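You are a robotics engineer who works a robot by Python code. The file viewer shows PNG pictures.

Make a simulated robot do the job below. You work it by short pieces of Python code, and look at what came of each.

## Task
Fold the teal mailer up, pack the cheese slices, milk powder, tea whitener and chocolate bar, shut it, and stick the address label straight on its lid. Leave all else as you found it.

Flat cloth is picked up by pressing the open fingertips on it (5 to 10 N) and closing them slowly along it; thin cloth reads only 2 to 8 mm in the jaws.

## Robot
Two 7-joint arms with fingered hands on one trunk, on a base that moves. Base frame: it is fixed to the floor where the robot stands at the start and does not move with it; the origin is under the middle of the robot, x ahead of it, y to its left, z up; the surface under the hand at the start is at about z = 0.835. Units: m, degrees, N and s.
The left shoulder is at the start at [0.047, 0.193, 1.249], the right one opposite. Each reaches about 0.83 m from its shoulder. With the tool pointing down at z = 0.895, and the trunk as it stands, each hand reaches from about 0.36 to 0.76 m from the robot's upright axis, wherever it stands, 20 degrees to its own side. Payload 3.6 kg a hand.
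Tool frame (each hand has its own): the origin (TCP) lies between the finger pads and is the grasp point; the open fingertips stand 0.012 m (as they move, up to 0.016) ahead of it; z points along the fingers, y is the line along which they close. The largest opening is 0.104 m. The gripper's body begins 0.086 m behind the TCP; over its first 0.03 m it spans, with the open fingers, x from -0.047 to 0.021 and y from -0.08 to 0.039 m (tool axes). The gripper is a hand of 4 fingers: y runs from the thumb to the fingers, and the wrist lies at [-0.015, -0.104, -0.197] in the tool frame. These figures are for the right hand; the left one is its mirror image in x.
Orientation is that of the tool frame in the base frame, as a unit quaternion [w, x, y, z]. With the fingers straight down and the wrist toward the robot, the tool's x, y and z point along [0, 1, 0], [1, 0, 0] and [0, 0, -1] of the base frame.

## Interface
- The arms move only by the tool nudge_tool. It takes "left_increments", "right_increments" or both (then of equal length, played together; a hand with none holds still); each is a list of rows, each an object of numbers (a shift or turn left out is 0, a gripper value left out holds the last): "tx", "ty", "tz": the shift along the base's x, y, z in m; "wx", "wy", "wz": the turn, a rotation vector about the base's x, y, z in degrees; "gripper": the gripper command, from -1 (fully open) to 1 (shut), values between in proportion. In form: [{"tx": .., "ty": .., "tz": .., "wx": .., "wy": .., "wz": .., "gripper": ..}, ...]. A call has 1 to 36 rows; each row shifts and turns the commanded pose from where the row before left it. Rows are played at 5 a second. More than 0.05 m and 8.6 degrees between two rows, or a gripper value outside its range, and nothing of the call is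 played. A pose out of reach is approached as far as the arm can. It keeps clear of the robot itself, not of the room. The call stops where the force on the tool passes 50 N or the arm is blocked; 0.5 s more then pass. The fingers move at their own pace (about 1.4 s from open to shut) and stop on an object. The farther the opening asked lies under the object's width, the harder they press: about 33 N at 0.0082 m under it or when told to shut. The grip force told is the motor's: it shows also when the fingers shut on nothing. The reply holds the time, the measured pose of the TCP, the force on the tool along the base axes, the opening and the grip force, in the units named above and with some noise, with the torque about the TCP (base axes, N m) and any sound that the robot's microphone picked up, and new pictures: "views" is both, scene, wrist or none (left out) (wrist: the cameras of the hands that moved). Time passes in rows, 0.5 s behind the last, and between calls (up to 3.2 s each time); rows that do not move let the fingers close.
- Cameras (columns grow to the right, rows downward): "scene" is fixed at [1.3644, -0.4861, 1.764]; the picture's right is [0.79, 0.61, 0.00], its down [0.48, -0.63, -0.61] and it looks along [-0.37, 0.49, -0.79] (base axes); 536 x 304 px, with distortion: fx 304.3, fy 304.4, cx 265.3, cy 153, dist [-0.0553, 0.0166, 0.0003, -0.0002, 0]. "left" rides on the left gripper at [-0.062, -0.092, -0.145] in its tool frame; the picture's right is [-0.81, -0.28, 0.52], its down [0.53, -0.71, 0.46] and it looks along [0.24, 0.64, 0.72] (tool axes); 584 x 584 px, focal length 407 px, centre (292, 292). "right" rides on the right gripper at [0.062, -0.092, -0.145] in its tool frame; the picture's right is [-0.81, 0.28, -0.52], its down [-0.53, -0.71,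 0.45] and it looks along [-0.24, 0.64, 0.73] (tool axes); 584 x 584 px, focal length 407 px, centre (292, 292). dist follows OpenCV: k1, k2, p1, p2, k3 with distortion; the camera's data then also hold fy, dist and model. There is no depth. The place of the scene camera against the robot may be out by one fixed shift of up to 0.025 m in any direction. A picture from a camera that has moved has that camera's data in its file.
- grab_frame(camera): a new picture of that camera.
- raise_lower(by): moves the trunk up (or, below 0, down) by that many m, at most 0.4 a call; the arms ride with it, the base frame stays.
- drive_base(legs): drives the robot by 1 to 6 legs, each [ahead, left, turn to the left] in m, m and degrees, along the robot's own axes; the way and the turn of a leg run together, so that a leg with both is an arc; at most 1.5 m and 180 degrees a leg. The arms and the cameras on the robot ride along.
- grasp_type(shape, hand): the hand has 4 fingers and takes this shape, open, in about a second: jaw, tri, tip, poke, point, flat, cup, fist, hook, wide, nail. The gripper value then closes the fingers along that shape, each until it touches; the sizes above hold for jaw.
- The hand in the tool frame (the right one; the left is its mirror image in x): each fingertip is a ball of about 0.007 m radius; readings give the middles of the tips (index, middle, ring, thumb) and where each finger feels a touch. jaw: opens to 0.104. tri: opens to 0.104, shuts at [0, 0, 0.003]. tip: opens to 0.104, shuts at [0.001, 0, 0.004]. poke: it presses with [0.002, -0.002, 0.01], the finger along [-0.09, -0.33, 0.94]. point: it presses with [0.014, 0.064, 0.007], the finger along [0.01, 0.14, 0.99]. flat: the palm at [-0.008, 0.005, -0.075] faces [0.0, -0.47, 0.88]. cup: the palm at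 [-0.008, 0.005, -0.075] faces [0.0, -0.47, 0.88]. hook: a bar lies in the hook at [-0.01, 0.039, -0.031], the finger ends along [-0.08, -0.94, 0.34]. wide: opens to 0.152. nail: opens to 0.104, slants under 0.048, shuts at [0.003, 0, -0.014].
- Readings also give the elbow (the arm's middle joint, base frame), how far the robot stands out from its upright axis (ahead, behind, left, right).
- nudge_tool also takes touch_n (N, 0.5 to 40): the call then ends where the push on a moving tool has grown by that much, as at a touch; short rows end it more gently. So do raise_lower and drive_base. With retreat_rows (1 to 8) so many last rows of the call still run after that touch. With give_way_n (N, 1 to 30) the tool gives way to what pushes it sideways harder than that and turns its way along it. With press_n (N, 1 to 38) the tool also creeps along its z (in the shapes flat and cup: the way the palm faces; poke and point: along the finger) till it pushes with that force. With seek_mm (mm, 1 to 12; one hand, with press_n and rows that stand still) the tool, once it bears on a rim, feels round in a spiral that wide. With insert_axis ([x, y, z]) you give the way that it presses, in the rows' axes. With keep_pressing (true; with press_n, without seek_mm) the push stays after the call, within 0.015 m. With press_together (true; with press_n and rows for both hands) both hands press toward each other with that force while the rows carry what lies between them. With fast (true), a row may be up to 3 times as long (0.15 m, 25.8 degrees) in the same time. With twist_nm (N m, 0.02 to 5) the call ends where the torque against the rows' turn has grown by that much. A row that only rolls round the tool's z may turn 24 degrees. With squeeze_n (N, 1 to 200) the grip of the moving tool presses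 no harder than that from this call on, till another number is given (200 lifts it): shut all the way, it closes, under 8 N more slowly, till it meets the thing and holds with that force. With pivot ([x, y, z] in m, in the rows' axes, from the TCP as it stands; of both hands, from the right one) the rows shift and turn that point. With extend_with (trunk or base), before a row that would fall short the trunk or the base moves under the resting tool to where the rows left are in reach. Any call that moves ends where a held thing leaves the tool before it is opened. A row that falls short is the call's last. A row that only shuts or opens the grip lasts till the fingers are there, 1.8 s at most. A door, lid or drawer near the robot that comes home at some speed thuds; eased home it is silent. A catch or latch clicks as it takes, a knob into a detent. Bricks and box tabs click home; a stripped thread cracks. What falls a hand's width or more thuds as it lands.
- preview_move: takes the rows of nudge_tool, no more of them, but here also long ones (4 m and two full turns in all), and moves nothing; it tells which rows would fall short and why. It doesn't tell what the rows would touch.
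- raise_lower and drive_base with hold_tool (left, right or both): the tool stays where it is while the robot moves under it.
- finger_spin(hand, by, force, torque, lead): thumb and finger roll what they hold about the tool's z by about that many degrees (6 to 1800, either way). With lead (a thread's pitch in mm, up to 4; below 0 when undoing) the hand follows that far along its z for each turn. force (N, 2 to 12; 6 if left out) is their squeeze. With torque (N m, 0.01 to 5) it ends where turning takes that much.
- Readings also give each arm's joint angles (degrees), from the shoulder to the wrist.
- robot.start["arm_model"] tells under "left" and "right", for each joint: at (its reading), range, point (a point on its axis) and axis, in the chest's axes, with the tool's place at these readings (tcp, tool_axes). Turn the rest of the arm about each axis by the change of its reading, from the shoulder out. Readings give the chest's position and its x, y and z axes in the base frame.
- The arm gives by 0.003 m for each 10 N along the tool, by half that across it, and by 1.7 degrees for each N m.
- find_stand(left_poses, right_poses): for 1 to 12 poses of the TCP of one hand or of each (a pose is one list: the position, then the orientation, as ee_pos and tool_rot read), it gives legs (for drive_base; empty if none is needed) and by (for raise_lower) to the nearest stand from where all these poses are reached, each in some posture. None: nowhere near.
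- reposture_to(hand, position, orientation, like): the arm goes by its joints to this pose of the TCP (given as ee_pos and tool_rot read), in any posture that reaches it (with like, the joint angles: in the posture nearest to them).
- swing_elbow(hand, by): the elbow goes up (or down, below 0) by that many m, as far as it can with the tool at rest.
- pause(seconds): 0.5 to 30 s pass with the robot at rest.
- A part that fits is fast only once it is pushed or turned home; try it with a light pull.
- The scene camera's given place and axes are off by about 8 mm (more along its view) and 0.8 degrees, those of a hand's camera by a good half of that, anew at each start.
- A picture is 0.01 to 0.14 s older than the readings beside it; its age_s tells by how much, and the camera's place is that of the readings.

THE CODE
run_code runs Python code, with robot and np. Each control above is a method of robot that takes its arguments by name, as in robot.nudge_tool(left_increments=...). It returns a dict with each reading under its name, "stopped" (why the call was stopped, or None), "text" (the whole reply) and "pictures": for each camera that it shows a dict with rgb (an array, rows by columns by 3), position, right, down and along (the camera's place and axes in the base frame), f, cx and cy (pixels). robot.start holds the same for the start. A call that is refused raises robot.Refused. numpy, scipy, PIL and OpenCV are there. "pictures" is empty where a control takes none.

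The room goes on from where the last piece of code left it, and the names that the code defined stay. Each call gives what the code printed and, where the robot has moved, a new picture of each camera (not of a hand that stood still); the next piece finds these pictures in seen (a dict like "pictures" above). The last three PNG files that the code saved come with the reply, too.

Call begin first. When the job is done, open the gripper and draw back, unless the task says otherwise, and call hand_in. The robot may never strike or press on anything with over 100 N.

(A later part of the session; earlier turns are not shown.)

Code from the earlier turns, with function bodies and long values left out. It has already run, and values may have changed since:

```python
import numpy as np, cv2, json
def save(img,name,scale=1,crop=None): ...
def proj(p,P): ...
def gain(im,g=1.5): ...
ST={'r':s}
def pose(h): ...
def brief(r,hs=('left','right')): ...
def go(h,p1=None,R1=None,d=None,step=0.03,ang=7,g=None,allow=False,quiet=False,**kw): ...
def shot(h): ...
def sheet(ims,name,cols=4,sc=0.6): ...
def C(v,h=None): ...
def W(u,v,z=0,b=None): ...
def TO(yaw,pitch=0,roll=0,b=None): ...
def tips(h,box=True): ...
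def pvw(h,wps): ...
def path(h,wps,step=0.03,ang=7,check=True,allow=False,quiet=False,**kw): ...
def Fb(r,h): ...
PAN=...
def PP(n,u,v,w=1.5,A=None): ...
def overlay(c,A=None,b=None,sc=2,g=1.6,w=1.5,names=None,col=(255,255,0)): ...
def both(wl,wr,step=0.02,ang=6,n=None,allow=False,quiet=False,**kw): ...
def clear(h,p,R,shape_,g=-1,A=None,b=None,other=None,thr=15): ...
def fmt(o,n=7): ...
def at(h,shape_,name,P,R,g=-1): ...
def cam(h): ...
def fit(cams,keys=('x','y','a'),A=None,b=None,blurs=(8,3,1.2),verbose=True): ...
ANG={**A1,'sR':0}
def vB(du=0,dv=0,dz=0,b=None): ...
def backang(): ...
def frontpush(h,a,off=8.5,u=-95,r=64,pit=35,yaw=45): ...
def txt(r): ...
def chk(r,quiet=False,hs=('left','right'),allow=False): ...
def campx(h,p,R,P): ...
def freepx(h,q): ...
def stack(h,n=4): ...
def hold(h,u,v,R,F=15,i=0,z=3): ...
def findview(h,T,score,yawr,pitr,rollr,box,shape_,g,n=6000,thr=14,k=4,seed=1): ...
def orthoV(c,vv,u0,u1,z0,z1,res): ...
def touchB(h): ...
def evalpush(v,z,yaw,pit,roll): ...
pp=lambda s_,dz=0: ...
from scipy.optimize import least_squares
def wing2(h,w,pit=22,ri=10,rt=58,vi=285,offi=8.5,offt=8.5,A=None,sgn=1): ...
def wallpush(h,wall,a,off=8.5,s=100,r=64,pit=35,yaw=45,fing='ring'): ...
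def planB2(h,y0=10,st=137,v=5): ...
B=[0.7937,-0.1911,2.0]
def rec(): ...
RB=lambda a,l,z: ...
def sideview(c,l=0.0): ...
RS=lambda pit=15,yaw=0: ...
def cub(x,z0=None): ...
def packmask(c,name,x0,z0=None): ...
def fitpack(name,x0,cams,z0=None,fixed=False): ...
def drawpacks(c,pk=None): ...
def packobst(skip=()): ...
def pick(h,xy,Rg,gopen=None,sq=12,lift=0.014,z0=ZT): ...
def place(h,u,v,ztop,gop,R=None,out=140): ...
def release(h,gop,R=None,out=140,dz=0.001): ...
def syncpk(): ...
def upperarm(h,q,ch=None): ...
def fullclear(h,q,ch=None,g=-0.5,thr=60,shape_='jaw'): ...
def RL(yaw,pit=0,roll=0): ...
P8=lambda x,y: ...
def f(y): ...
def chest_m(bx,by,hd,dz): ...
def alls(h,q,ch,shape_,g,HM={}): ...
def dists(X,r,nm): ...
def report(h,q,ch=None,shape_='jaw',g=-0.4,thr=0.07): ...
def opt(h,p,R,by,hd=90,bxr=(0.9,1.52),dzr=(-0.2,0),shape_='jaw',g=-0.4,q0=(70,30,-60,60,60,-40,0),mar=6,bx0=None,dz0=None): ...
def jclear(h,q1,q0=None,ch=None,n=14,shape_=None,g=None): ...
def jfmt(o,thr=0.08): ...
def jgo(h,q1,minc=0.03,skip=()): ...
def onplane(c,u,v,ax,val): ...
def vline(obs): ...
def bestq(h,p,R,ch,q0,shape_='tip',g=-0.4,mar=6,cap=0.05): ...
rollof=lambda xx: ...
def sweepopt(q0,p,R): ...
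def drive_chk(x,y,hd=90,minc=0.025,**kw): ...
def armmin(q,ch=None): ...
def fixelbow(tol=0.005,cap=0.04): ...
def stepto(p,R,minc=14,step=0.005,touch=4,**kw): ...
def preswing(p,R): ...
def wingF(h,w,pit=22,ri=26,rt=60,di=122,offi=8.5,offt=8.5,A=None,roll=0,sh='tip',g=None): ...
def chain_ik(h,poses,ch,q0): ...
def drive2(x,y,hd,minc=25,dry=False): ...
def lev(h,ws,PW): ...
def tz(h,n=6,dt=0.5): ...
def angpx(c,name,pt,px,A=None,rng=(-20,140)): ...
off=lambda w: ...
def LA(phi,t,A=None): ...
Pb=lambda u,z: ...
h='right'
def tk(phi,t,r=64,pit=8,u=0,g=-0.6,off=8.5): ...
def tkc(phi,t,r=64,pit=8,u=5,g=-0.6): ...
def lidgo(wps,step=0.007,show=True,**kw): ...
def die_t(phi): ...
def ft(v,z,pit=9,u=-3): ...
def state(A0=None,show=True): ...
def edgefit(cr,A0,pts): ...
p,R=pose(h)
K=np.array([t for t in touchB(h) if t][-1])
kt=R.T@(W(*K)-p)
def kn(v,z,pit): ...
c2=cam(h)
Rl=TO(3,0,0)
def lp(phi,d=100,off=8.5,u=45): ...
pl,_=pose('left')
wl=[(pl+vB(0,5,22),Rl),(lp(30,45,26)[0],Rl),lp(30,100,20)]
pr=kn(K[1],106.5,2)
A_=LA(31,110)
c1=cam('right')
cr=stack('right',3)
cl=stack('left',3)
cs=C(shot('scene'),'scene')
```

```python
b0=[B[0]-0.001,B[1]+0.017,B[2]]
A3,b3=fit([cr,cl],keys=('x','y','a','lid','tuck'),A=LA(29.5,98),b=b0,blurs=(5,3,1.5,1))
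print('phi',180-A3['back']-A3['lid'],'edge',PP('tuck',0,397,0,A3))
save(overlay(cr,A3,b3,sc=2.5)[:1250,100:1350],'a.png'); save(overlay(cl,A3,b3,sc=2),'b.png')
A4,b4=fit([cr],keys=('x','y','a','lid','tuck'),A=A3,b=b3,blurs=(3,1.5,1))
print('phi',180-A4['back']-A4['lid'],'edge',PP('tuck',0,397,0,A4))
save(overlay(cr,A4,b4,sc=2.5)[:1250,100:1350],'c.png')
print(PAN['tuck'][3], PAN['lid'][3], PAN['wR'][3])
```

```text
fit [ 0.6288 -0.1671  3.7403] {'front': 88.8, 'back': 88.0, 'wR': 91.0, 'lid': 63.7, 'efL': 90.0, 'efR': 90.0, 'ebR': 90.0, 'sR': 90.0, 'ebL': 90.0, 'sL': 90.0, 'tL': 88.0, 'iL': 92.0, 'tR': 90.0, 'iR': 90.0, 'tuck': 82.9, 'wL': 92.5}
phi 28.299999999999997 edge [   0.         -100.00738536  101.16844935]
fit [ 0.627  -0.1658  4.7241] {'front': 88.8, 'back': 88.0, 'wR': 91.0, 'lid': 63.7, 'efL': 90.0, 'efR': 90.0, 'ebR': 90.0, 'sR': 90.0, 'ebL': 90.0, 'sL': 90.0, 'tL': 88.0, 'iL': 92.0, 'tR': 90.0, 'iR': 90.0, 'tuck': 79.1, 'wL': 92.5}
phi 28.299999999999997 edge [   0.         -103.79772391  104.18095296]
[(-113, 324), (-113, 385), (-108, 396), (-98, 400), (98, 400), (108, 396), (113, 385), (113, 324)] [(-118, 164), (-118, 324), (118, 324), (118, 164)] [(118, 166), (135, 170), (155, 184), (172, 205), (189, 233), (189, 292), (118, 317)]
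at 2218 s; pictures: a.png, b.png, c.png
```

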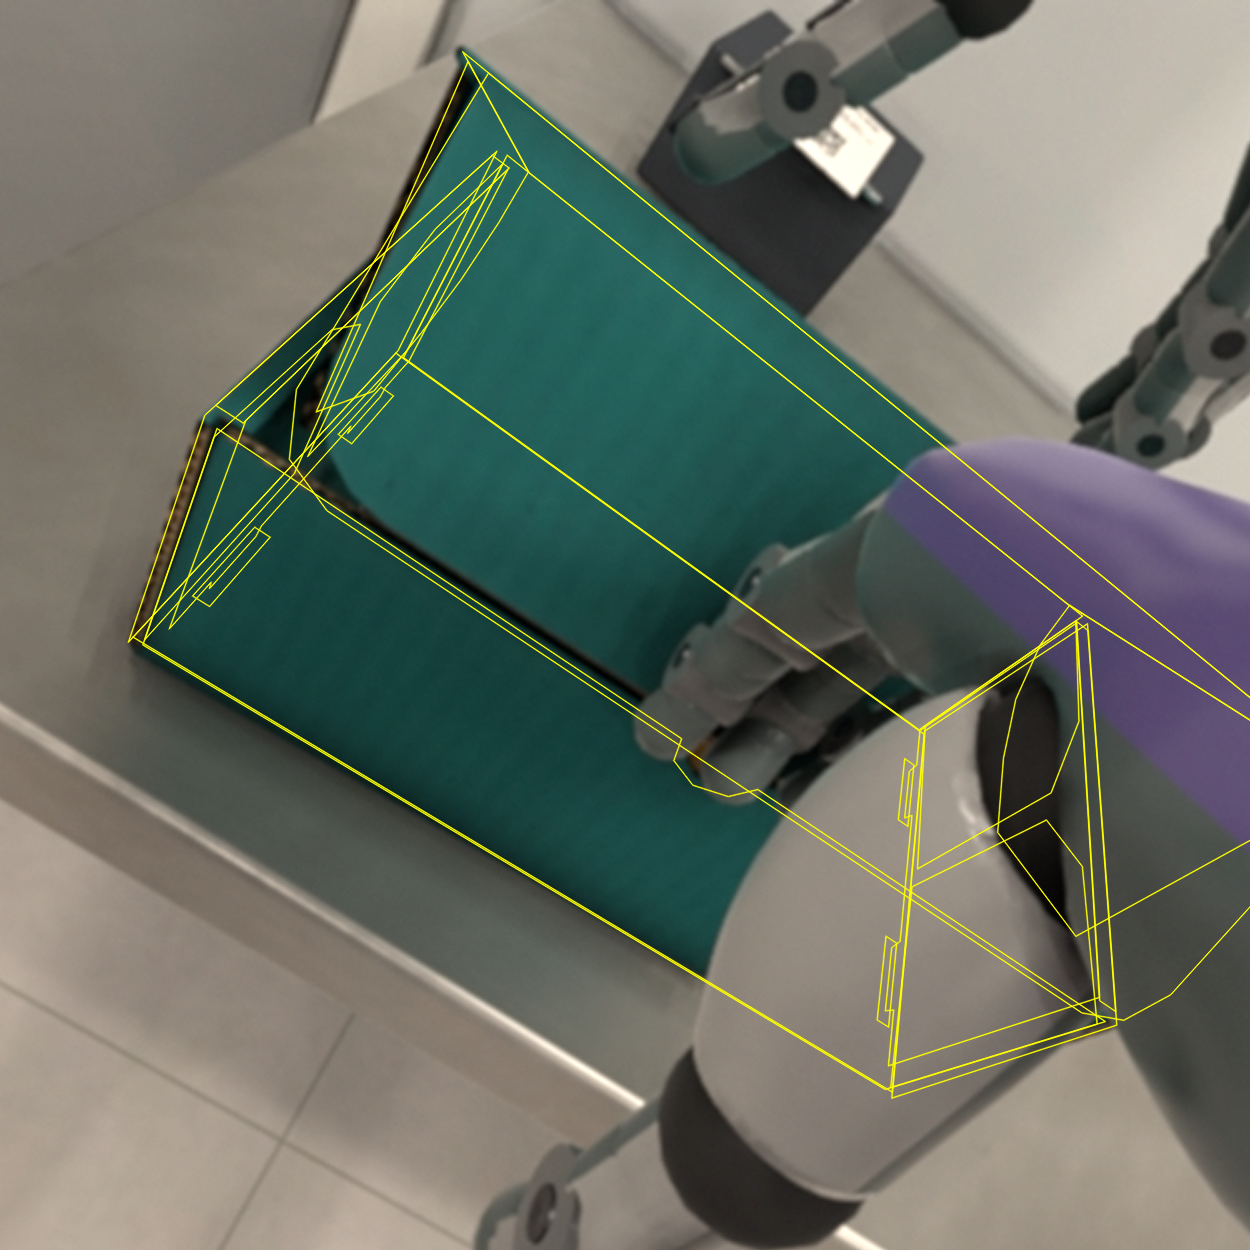

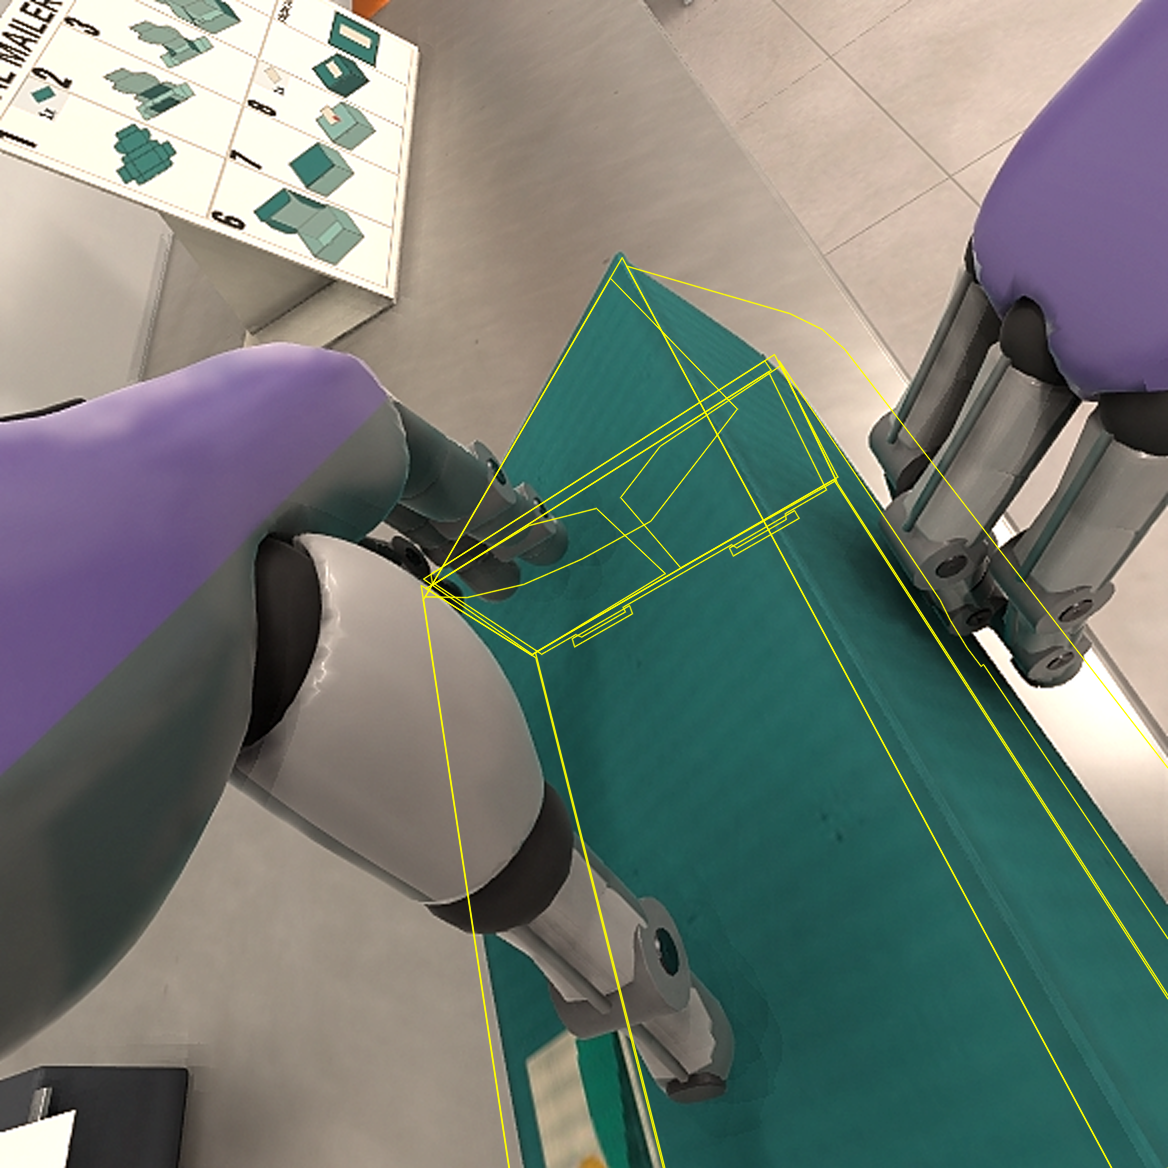

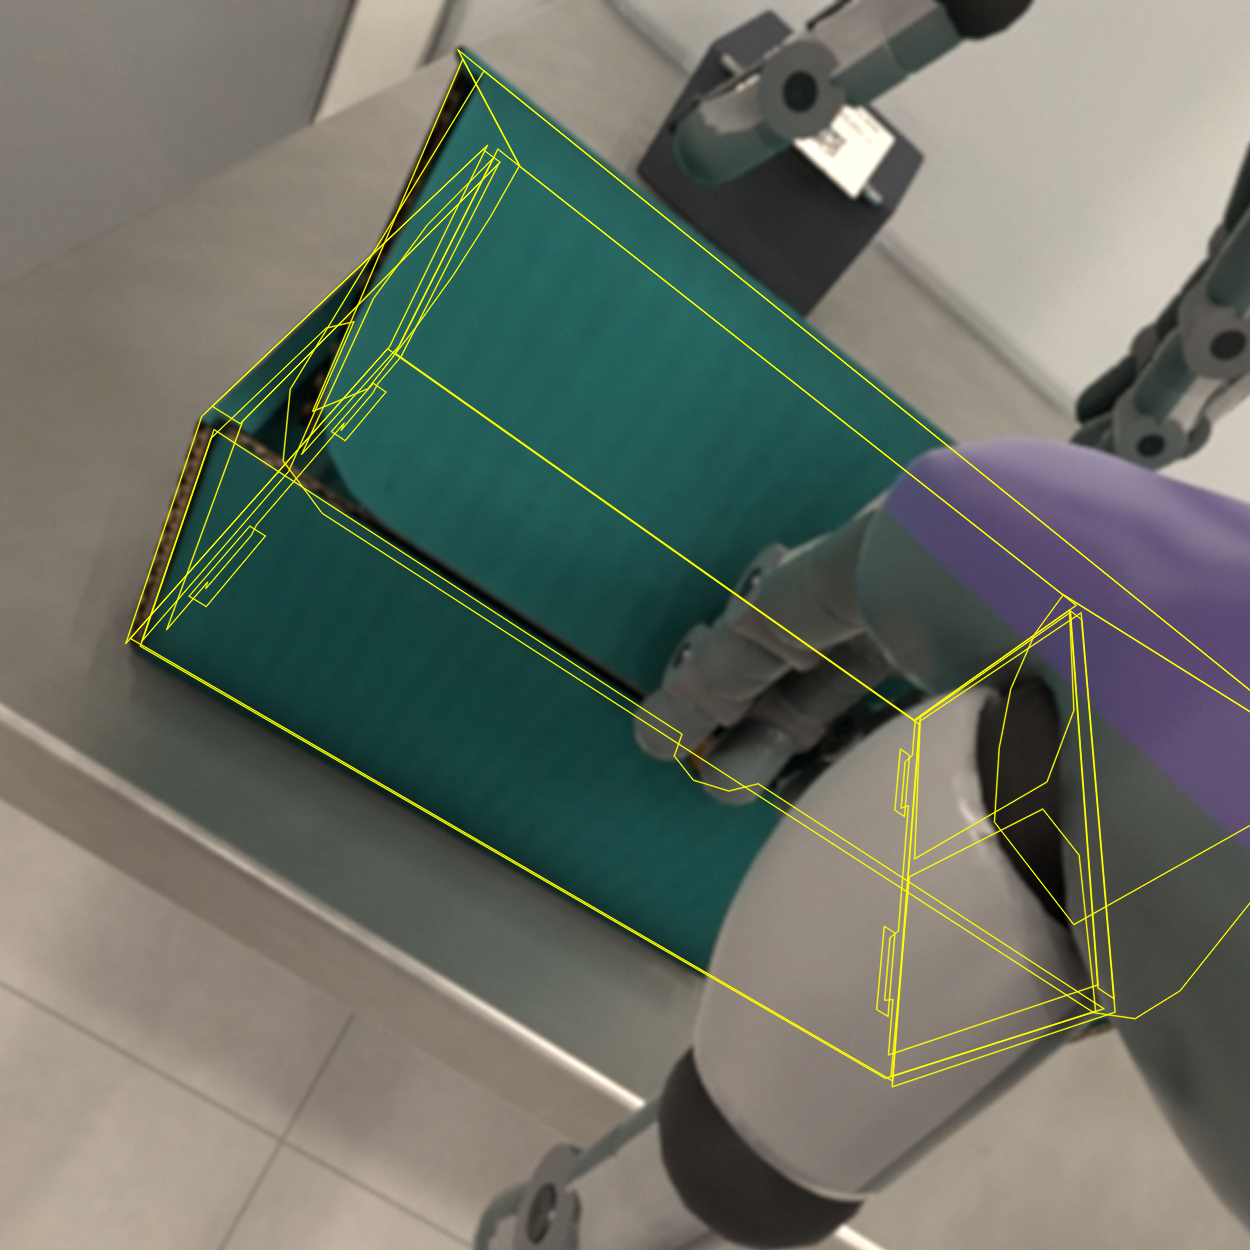

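```python
B=[0.6285,-0.1668,3.6]
def ovl(c,phi,ts,b=None,sc=2.5,crop=(0,900,200,1100)):
    ims=[overlay(c,LA(phi,t),b or B,sc=sc,names=['tuck','front','lid'])[crop[0]:crop[1],crop[2]:crop[3]] for t in ts]
    return ims
ims=ovl(cr,28.3,[93,98]); sheet([i[:,:850] for i in ims],'a.png',2,1)
for t in (93,98): print(t,PP('tuck',0,397,0,LA(28.3,t)))
print(tips('right'),tips('left'),touchB('right'))
print(Rl, TO(3,0,0))
print(pvw('left',[lp(28.3,70,20),lp(28.3,70,8),lp(10,70,8),lp(0,70,8)]))
```

```text
93 [  0.         -89.05041594  94.44686735]
98 [  0.         -83.23030405  91.85836793]
[[ -20.3  -99.    95.8]
 [  -2.9  -98.9   95. ]
 [  14.1  -98.4   99.2]
 [ -14.3 -196.7   93.3]] [[ 43.1  -6.8 153. ]
 [ 41.4   9.4 151.4]
 [ 41.4  26.2 154.6]
 [-78.2  -7.4 154.4]] [None, [-3.3, -81.2, 107.6], None, None]
[[-0.11233612  0.99367027  0.        ]
 [ 0.99367027  0.11233612  0.        ]
 [ 0.          0.         -1.        ]] [[-0.11493715  0.99337277  0.        ]
 [ 0.99337277  0.11493715  0.        ]
 [ 0.          0.         -1.        ]]
every row is in reach
at 2218 s; pictures: scene, a.png
```

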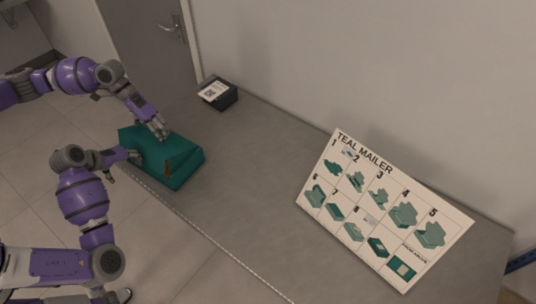

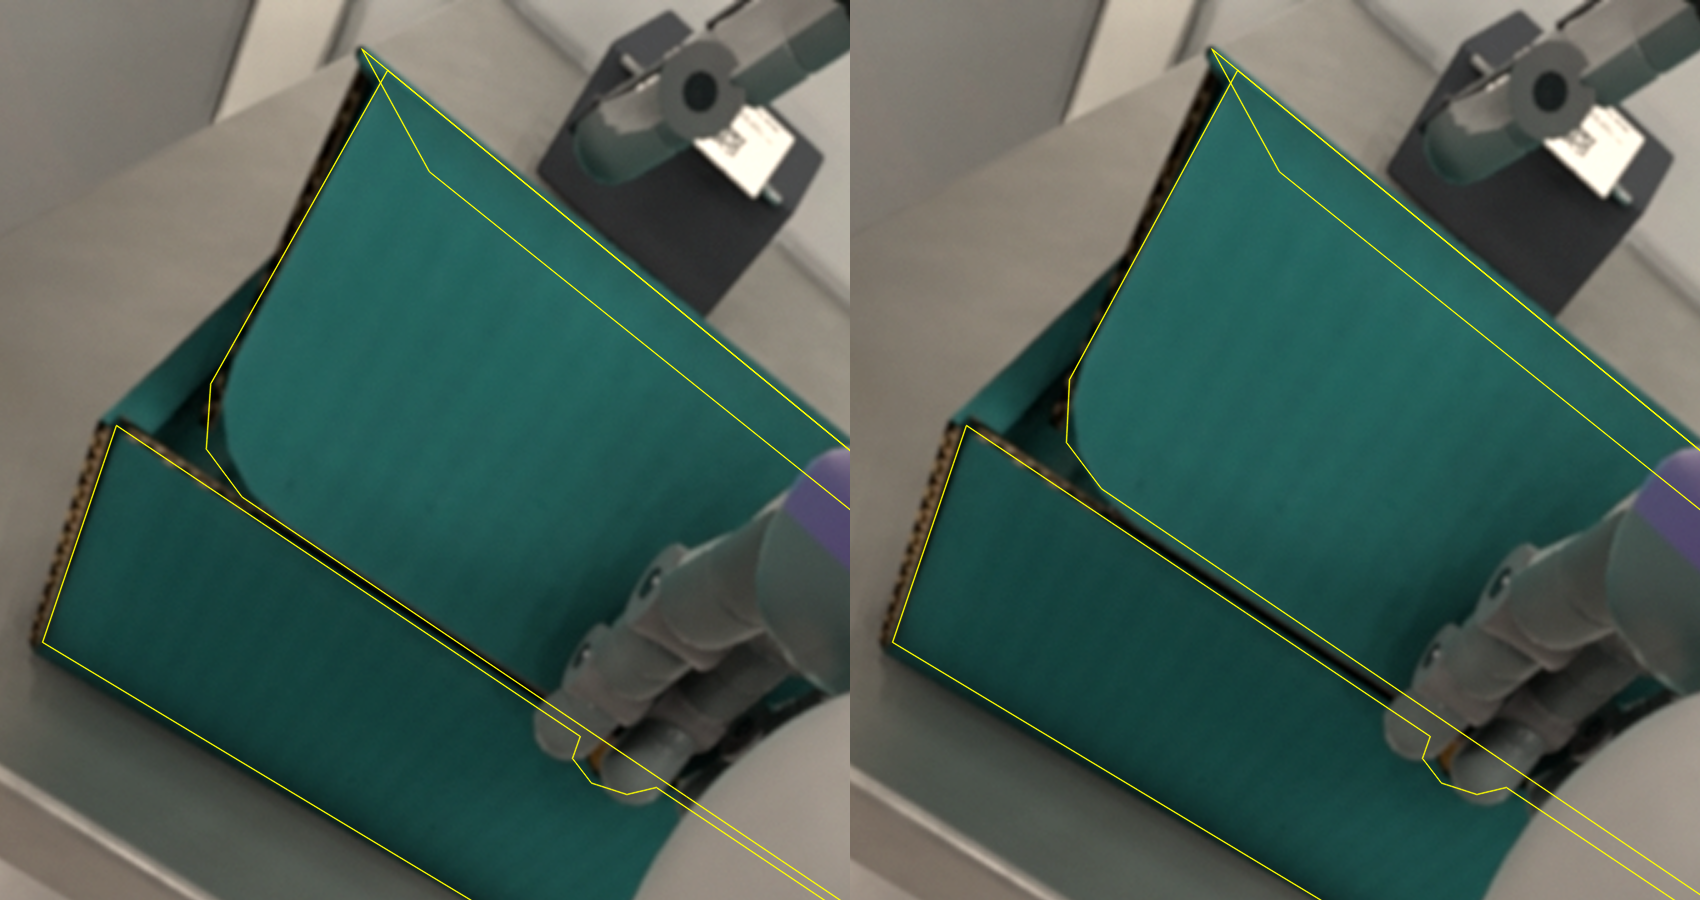

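```python
r=path('left',[lp(28.3,70,16)],step=0.01,ang=3,quiet=True)
r=chk(robot.pause(seconds=0.6),True); F0l=np.array(Fb(r,'left')); F0r=np.array(Fb(r,'right')); print(F0l,F0r,tips('left'),touchB('left'))
r=go('left',*lp(28.3,70,6),step=0.002,touch_n=1.0,allow=True,quiet=True); print(r.get('stopped'))
r=chk(robot.pause(seconds=0.6),True); print(Fb(r,'left'),Fb(r,'right'),tips('left'),touchB('left'))
```

```text
[-0.2  0.   0.1] [-0.4 -1.6  0.5] [[ 47.6  31.7 132.7]
 [ 45.9  47.9 131.1]
 [ 45.8  64.7 134.4]
 [-73.8  31.1 133.3]] [[38.7, 24.8, 134.3], None, None, [-66.7, 24.4, 134.9]]
None
[0.  0.1 0.2] [-0.1 -1.1 -0.3] [[ 45.8  26.  122.9]
 [ 44.1  42.2 121.3]
 [ 44.   59.  124.6]
 [-75.5  25.4 123.5]] [[36.9, 19.1, 124.5], None, None, [-68.5, 18.7, 125.1]]
at 2222 s; pictures: scene, left
```

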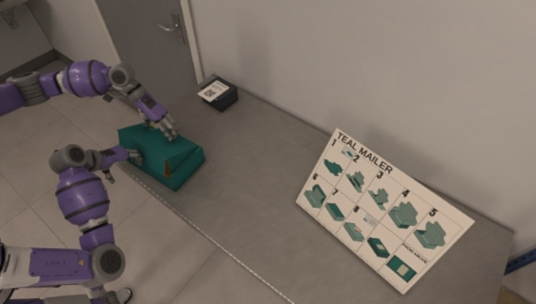

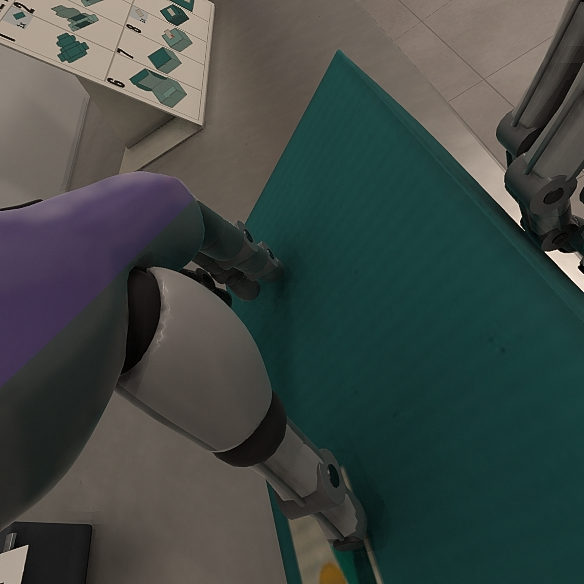

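```python
cr2=stack('right',2)
sheet([overlay(c,LA(28.3,97.5),B,sc=2.5,names=['tuck','front','lid'])[0:900,200:1050] for c in (cr,cr2)],'a.png',2,1)
print(tips('right'),touchB('right'))
```

```text
[[ -20.3  -99.    95.9]
 [  -3.6  -97.8   95.7]
 [  14.1  -98.4   99.3]
 [ -14.3 -196.7   93.4]] [None, [-3.1, -81.3, 107.6], None, None]
at 2222 s; pictures: a.png
```

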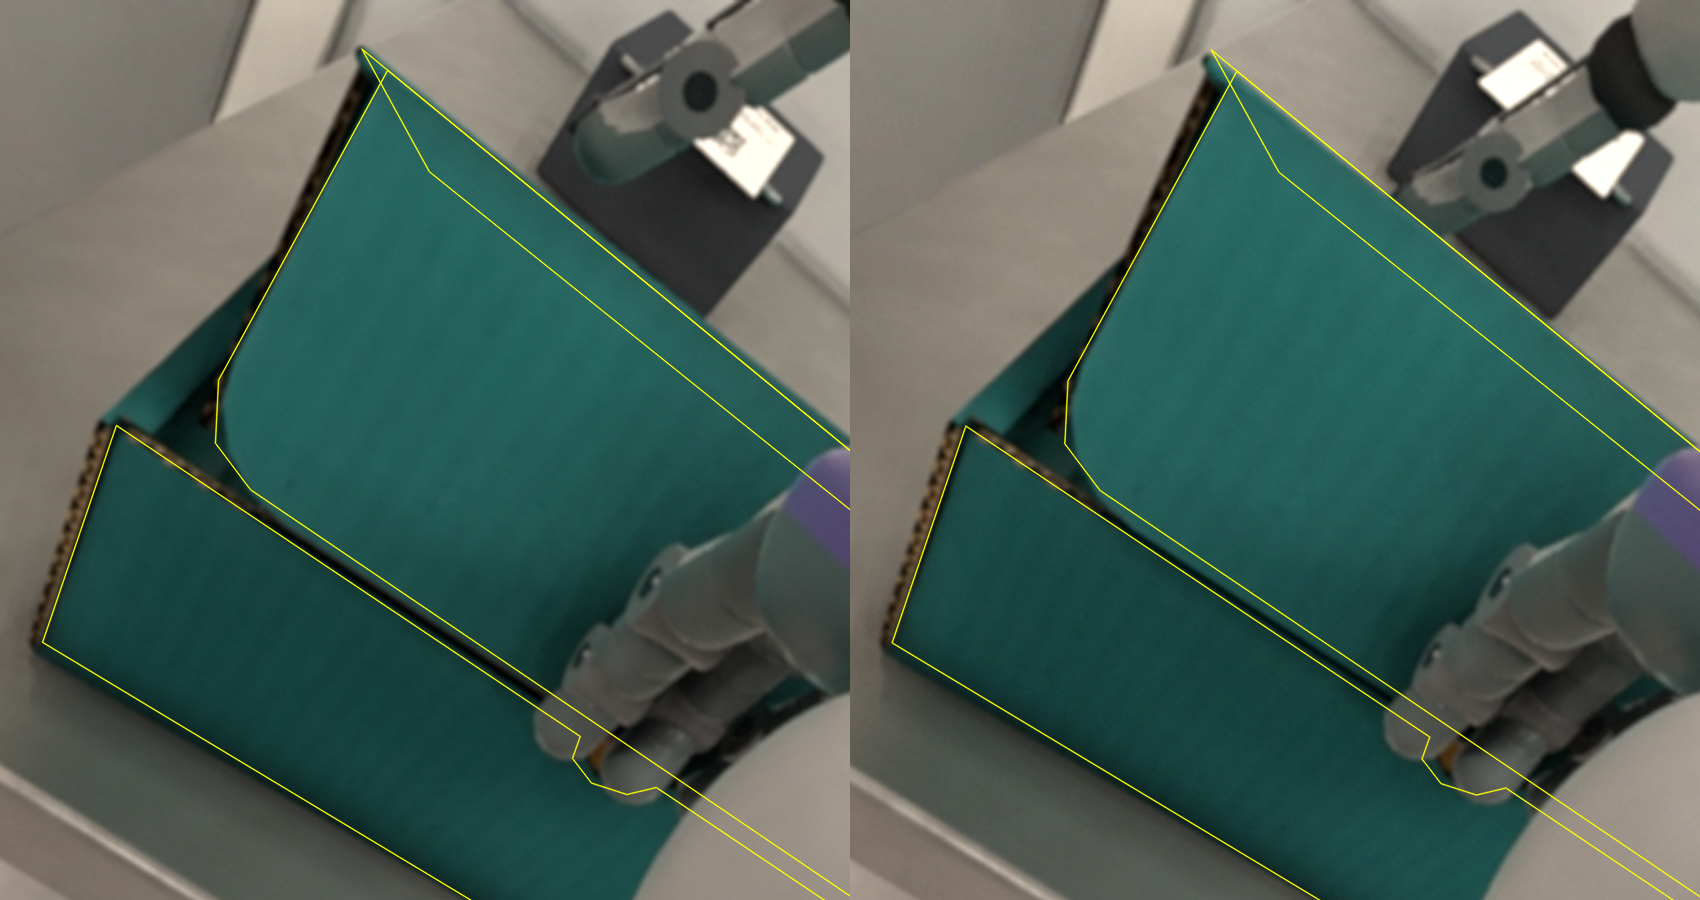

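```python
def rpush(dv,dz,step=0.002):
    r=go('right',d=W(0,dv,dz)-W(0,0,0),step=step,quiet=True); r=chk(robot.pause(seconds=0.8),True)
    print('FL',Fb(r,'left'),'FR',Fb(r,'right'),'mid',tips('right')[1],'touch',[t for t in touchB('right') if t],'L',tips('left')[0]); return r
rpush(5,2)
cr3=stack('right',2)
sheet([overlay(c,LA(27.5,102),B,sc=2.5,names=['tuck','front','lid'])[0:900,150:1000] for c in (cr2,cr3)],'a.png',2,1)
```

```text
FL [0.1 0.1 0.1] FR [ 0.1 -1.6  0.2] mid [ -1.2 -93.   96.9] touch [[-1.0, -76.5, 109.4]] L [ 45.9  26.  123. ]
at 2223 s; pictures: scene, right, a.png
```

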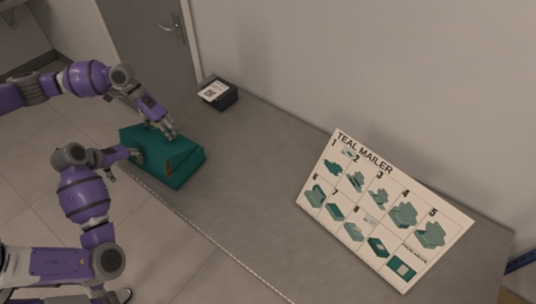

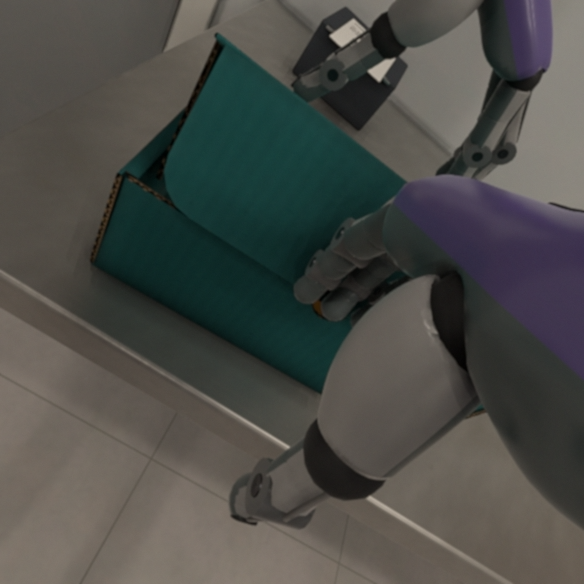

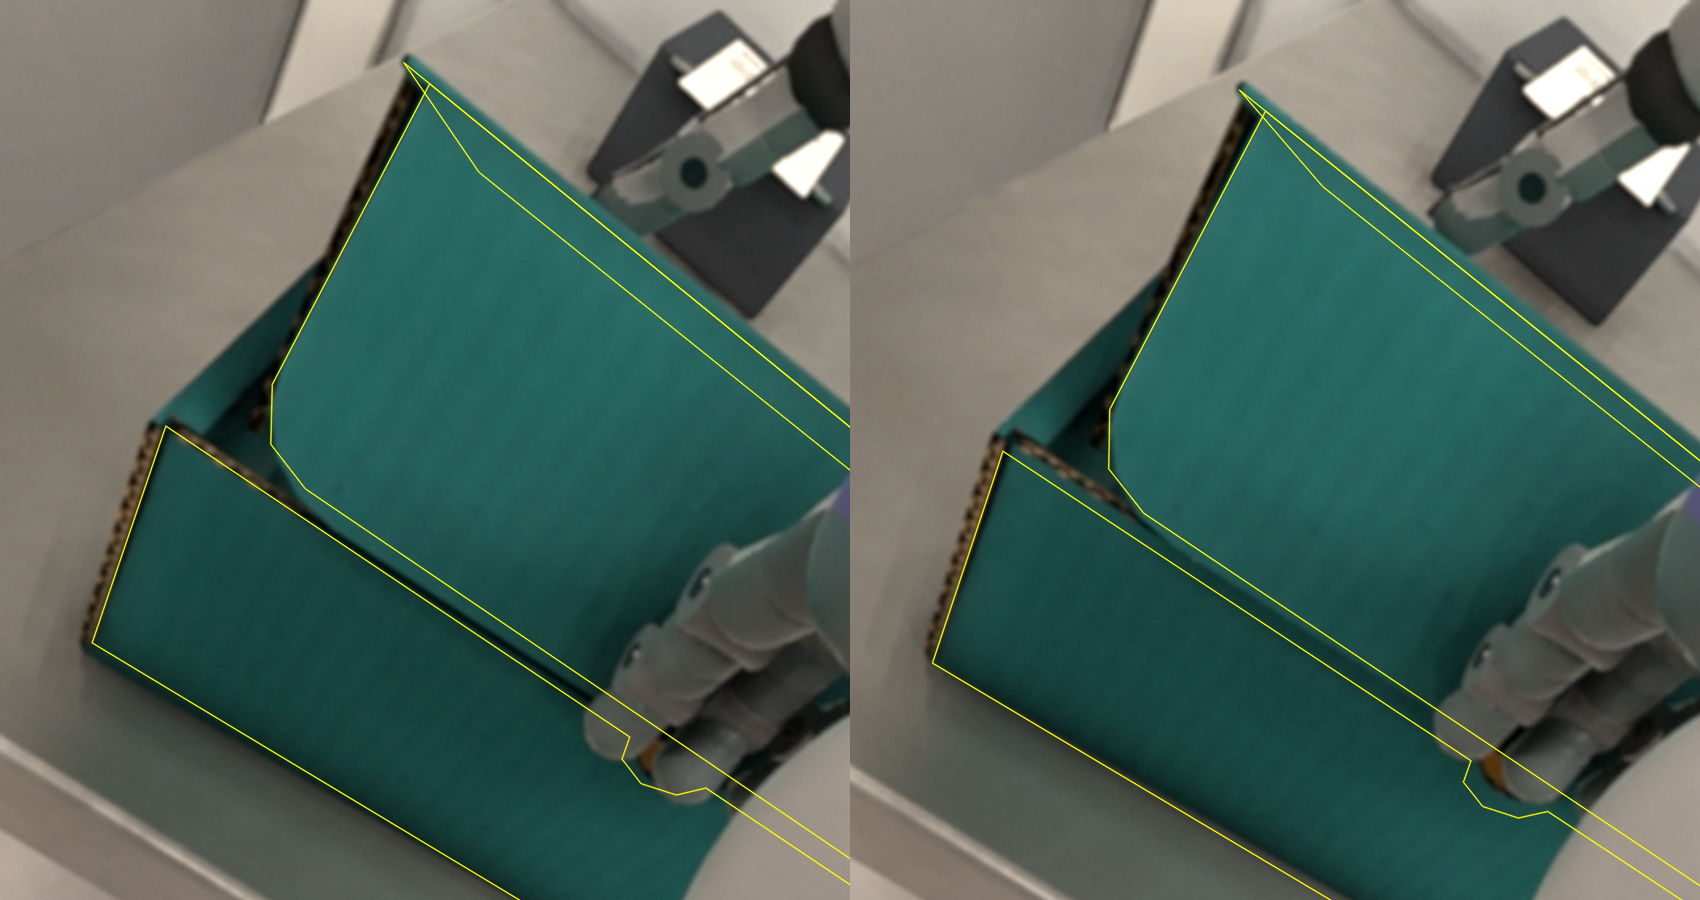

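```python
cl3=stack('left',2)
A3,b3=fit([cr3,cl3],keys=('x','y','a','lid'),A=LA(26.5,96),b=[B[0],B[1]+0.005,B[2]],blurs=(3,1.5,1)); print(180-A3['back']-A3['lid'])
B=b3
sheet([overlay(cr3,LA(180-A3['back']-A3['lid'],t),B,sc=2.5,names=['tuck','front','lid'])[0:900,150:1000] for t in (94,98)],'a.png',2,1)
for rl in (0,-4,4,-10,10):
    R_=TO(3,0,rl)
    p1=at('left','jaw','index',W(*(Pb(36,105)+[0,8,0])),R_); p2=at('left','jaw','index',W(*(Pb(36,73)+[0,6,0])),R_)
    print(rl,pvw('left',[p1,p2]))
print(Pb(36,73)); brief(ST['r'])
```

```text
fit [ 0.6275 -0.1621  3.8533] {'front': 88.8, 'back': 88.0, 'wR': 91.0, 'lid': 65.0, 'efL': 90.0, 'efR': 90.0, 'ebR': 90.0, 'sR': 90.0, 'ebL': 90.0, 'sL': 90.0, 'tL': 88.0, 'iL': 92.0, 'tR': 90.0, 'iR': 90.0, 'tuck': 96.0, 'wL': 92.5}
27.0
0 every row is in reach
-4 left hand would fall short: row 2 (row 2: the arm is stretched; short by 0.005 m and 0.0 degrees; the last pose is in reach with the trunk moved by -0.15 m; with extend_with the robot looks for a place from which the rows are in reach)
4 every row is in reach
-10 left hand would fall short: row 2 (row 2: the arm is stretched; short by 0.019 m and 2.0 degrees; the last pose is in reach with the trunk moved by -0.05 m; with extend_with the robot looks for a place from which the rows are in reach)
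10 every row is in reach
[36.         92.49013604 72.65979841]
L p [ 0.6127 -0.1398  0.9608] F [0.1, 0.7, -0.2] T [0.03, 0.0, 0.04] w 0.0999 gf 0.0 J [85.8, 33.1, -66.9, 73.8, 92.6, -64.5, -42.3]
R p [ 0.6251 -0.3096  0.9342] F [-0.5, -1.9, 0.4] T [0.0, -0.02, -0.01] w 0.0818 gf 0.0 J [49.6, 12.4, -57.7, 121.6, 4.3, -99.5, 48.9]
  > left_mean force: [0.1, 0.15, 0.12]
  > right_mean force: [0.18, -1.56, 0.15]
  > right_touch: [-, [-0.0113, 0.0662, -0.0083], -, -]
  > stops so far: 2, the hardest at 54 N
at 2223 s; pictures: scene, a.png
```

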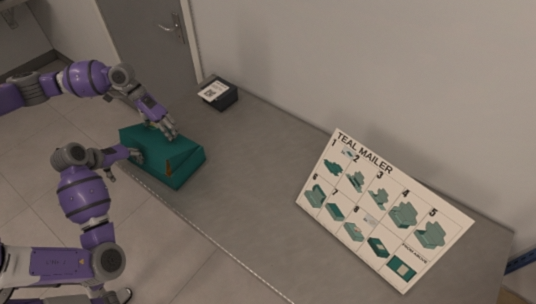

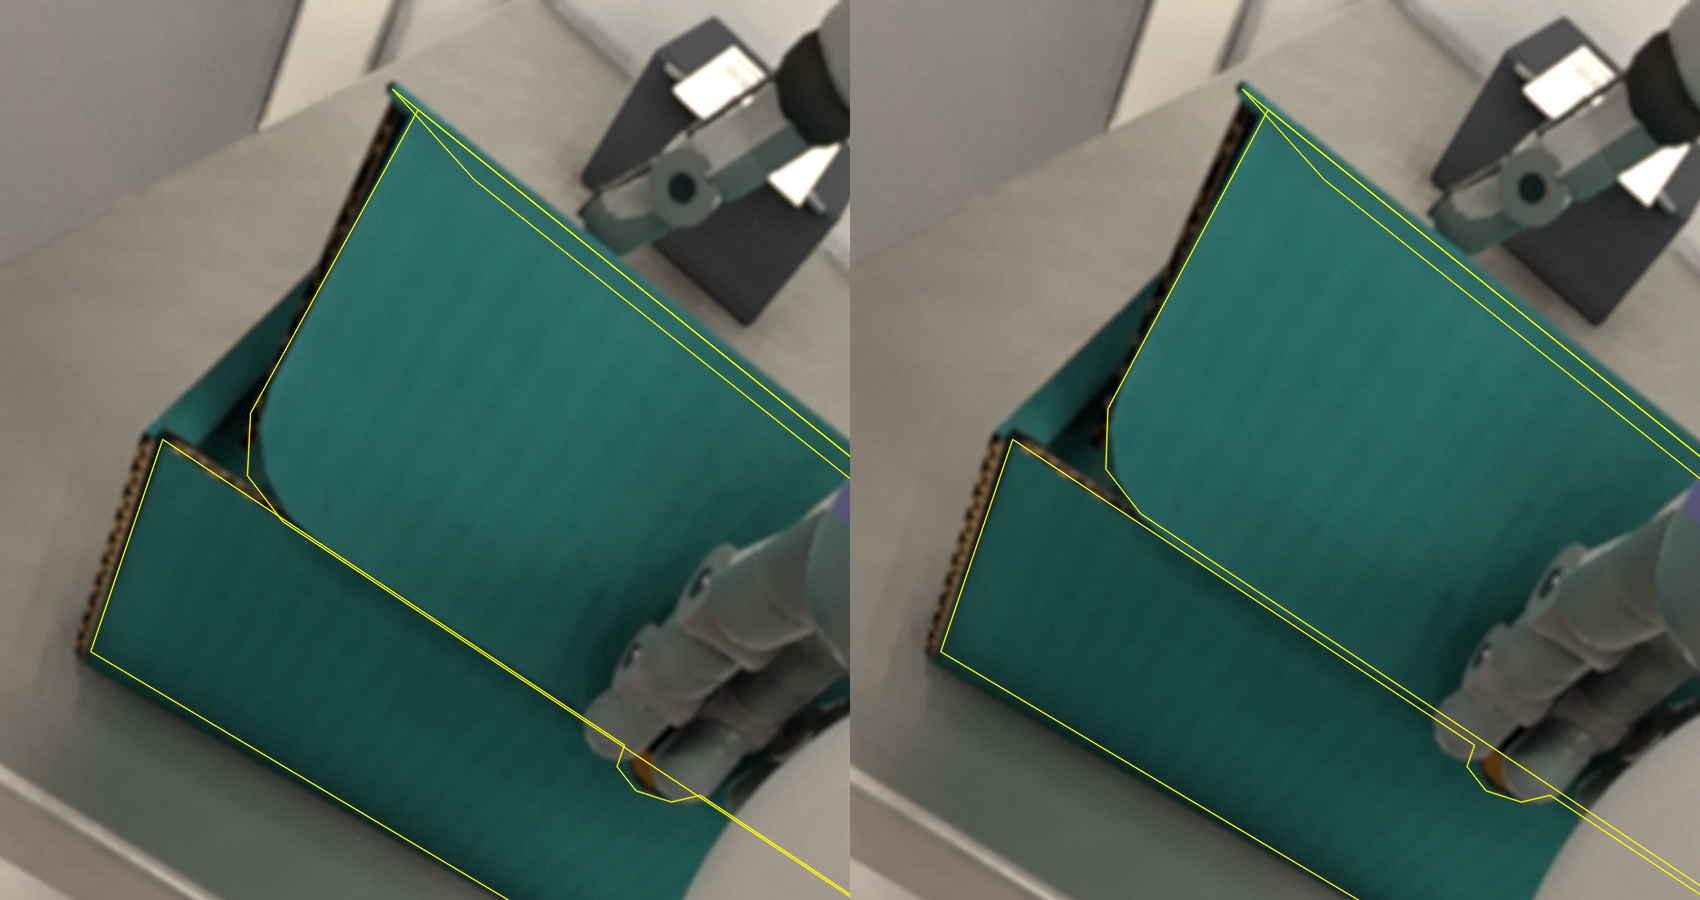

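```python
R_=TO(3,0,0)
p0,_=pose('left')
w=[(p0+[0,0,0.008],R_),at('left','jaw','index',W(*(Pb(40,115)+[0,8,0])),R_),at('left','jaw','index',W(*(Pb(40,73)+[0,7,0])),R_)]
print(pvw('left',w))
r=path('left',w,step=0.01,ang=3,quiet=True,touch_n=3); r=chk(robot.pause(seconds=0.6),True)
print(Fb(r,'left'),Fb(r,'right'),tips('left'),touchB('left'))
cl4=stack('left',2); cr4=stack('right',2)
sheet([overlay(cr4,LA(27,96),B,sc=2.5,names=['tuck','front','lid'])[0:900,150:1000],overlay(cl4,LA(27,96),B,sc=1.54,names=['tuck','back','lid'])[:900,:850]],'a.png',2,1)
```

```text
every row is in reach
[-0.1  0.4 -0.1] [-0.1 -1.7  0.1] [[ 40.8 101.   74.1]
 [ 39.  117.2  72.5]
 [ 38.9 134.   75.8]
 [-80.5  99.7  75.7]] [[32.0, 94.1, 75.8], None, None, [-73.4, 93.1, 77.3]]
Traceback (most recent call last):
  File "code300", line 8, in <module>
    sheet([overlay(cr4,LA(27,96),B,sc=2.5,names=['tuck','front','lid'])[0:900,150:1000],overlay(cl4,LA(27,96),B,sc=1.54,names=['tuck','back','lid'])[:900,:850]],'a.png',2,1)
    ~~~~~^^^^^^^^^^^^^^^^^^^^^^^^^^^^^^^^^^^^^^^^^^^^^^^^^^^^^^^^^^^^^^^^^^^^^^^^^^^^^^^^^^^^^^^^^^^^^^^^^^^^^^^^^^^^^^^^^^^^^^^^^^^^^^^^^^^^^^^^^^^^^^^^^^^^^^^^^^^^^^^^^^^^
  File "code12", line 19, in sheet
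    Image.fromarray(np.vstack([np.hstack(ims[i:i+cols]) for i in range(0,len(ims),cols)])).save(name)
                               ~~~~~~~~~^^^^^^^^^^^^^^^
ValueError: all the input array dimensions except for the concatenation axis must match exactly, but along dimension 0, the array at index 0 has size 900 and the array at index 1 has size 899
at 2230 s; pictures: scene, left
```

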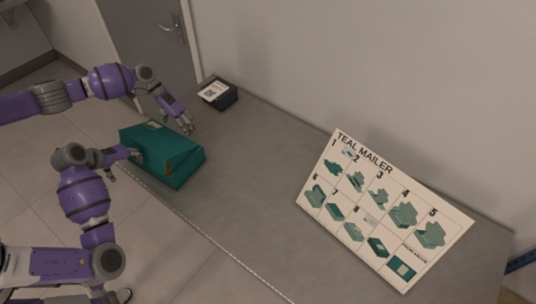

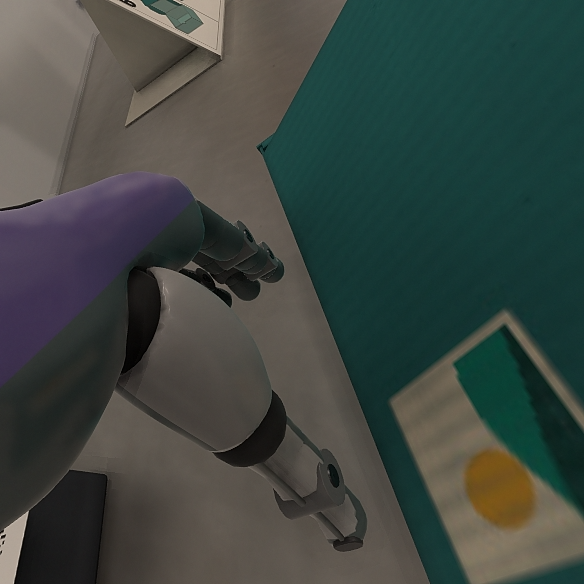

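```python
def dW(u,v,z): return W(u,v,z)-W(0,0,0)
def two(dl,dr,n=4):
    dl=dW(*dl)/n; dr=dW(*dr)/n
    rw=lambda d:[{'tx':float(d[0]),'ty':float(d[1]),'tz':float(d[2])} for i in range(n)]
    r=robot.nudge_tool(left_increments=rw(dl),right_increments=rw(dr)); chk(r,True); r=chk(robot.pause(seconds=0.6),True)
    print('FL',Fb(r,'left'),'FR',Fb(r,'right'),'mid',tips('right')[1],'touch',[t for t in touchB('right') if t],'L',tips('left')[[0,3]].tolist()); return r
def look(phi,t,refit=True):
    global B
    c=stack('right',2)
    if refit:
        A3,b3=fit([c],keys=('y','lid'),A=LA(phi,t),blurs=(3,1.5,1),verbose=False); phi=180-A3['back']-A3['lid']; B=b3
    print('B',np.round(B,4),'phi',round(phi,1),'edge',np.round(PP('tuck',0,400,0,LA(phi,t)),1))
    sheet([cv2.resize(gain(c['rgb'],1.8),None,fx=2.5,fy=2.5,interpolation=cv2.INTER_CUBIC)[0:900,150:1000],overlay(c,LA(phi,t),B,sc=2.5,names=['tuck','front','lid'])[0:900,150:1000]],'a.png',2,1)
    return phi
two((0,-7,0),(0,0,0)); two((0,-6,0),(0,0,5))
look(28,100)
```

```text
FL [ 0.1 -0.2  0. ] FR [-0.1 -1.3  0.4] mid [ -2.1 -97.2  96.4] touch [[-1.0, -81.4, 108.6]] L [[39.6, 94.6, 75.0], [-81.7, 93.4, 76.6]]
FL [ 0.1  0.5 -0. ] FR [-0.3 -1.3  0.5] mid [ -2.8 -97.7  99.3] touch [[-1.5, -82.2, 112.3]] L [[39.1, 86.0, 74.4], [-80.3, 85.8, 76.1]]
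B [ 0.6275 -0.1637  3.8533] phi 30.3 edge [  0.  -81.5  93.9]
at 2234 s; pictures: scene, right, left, a.png
```

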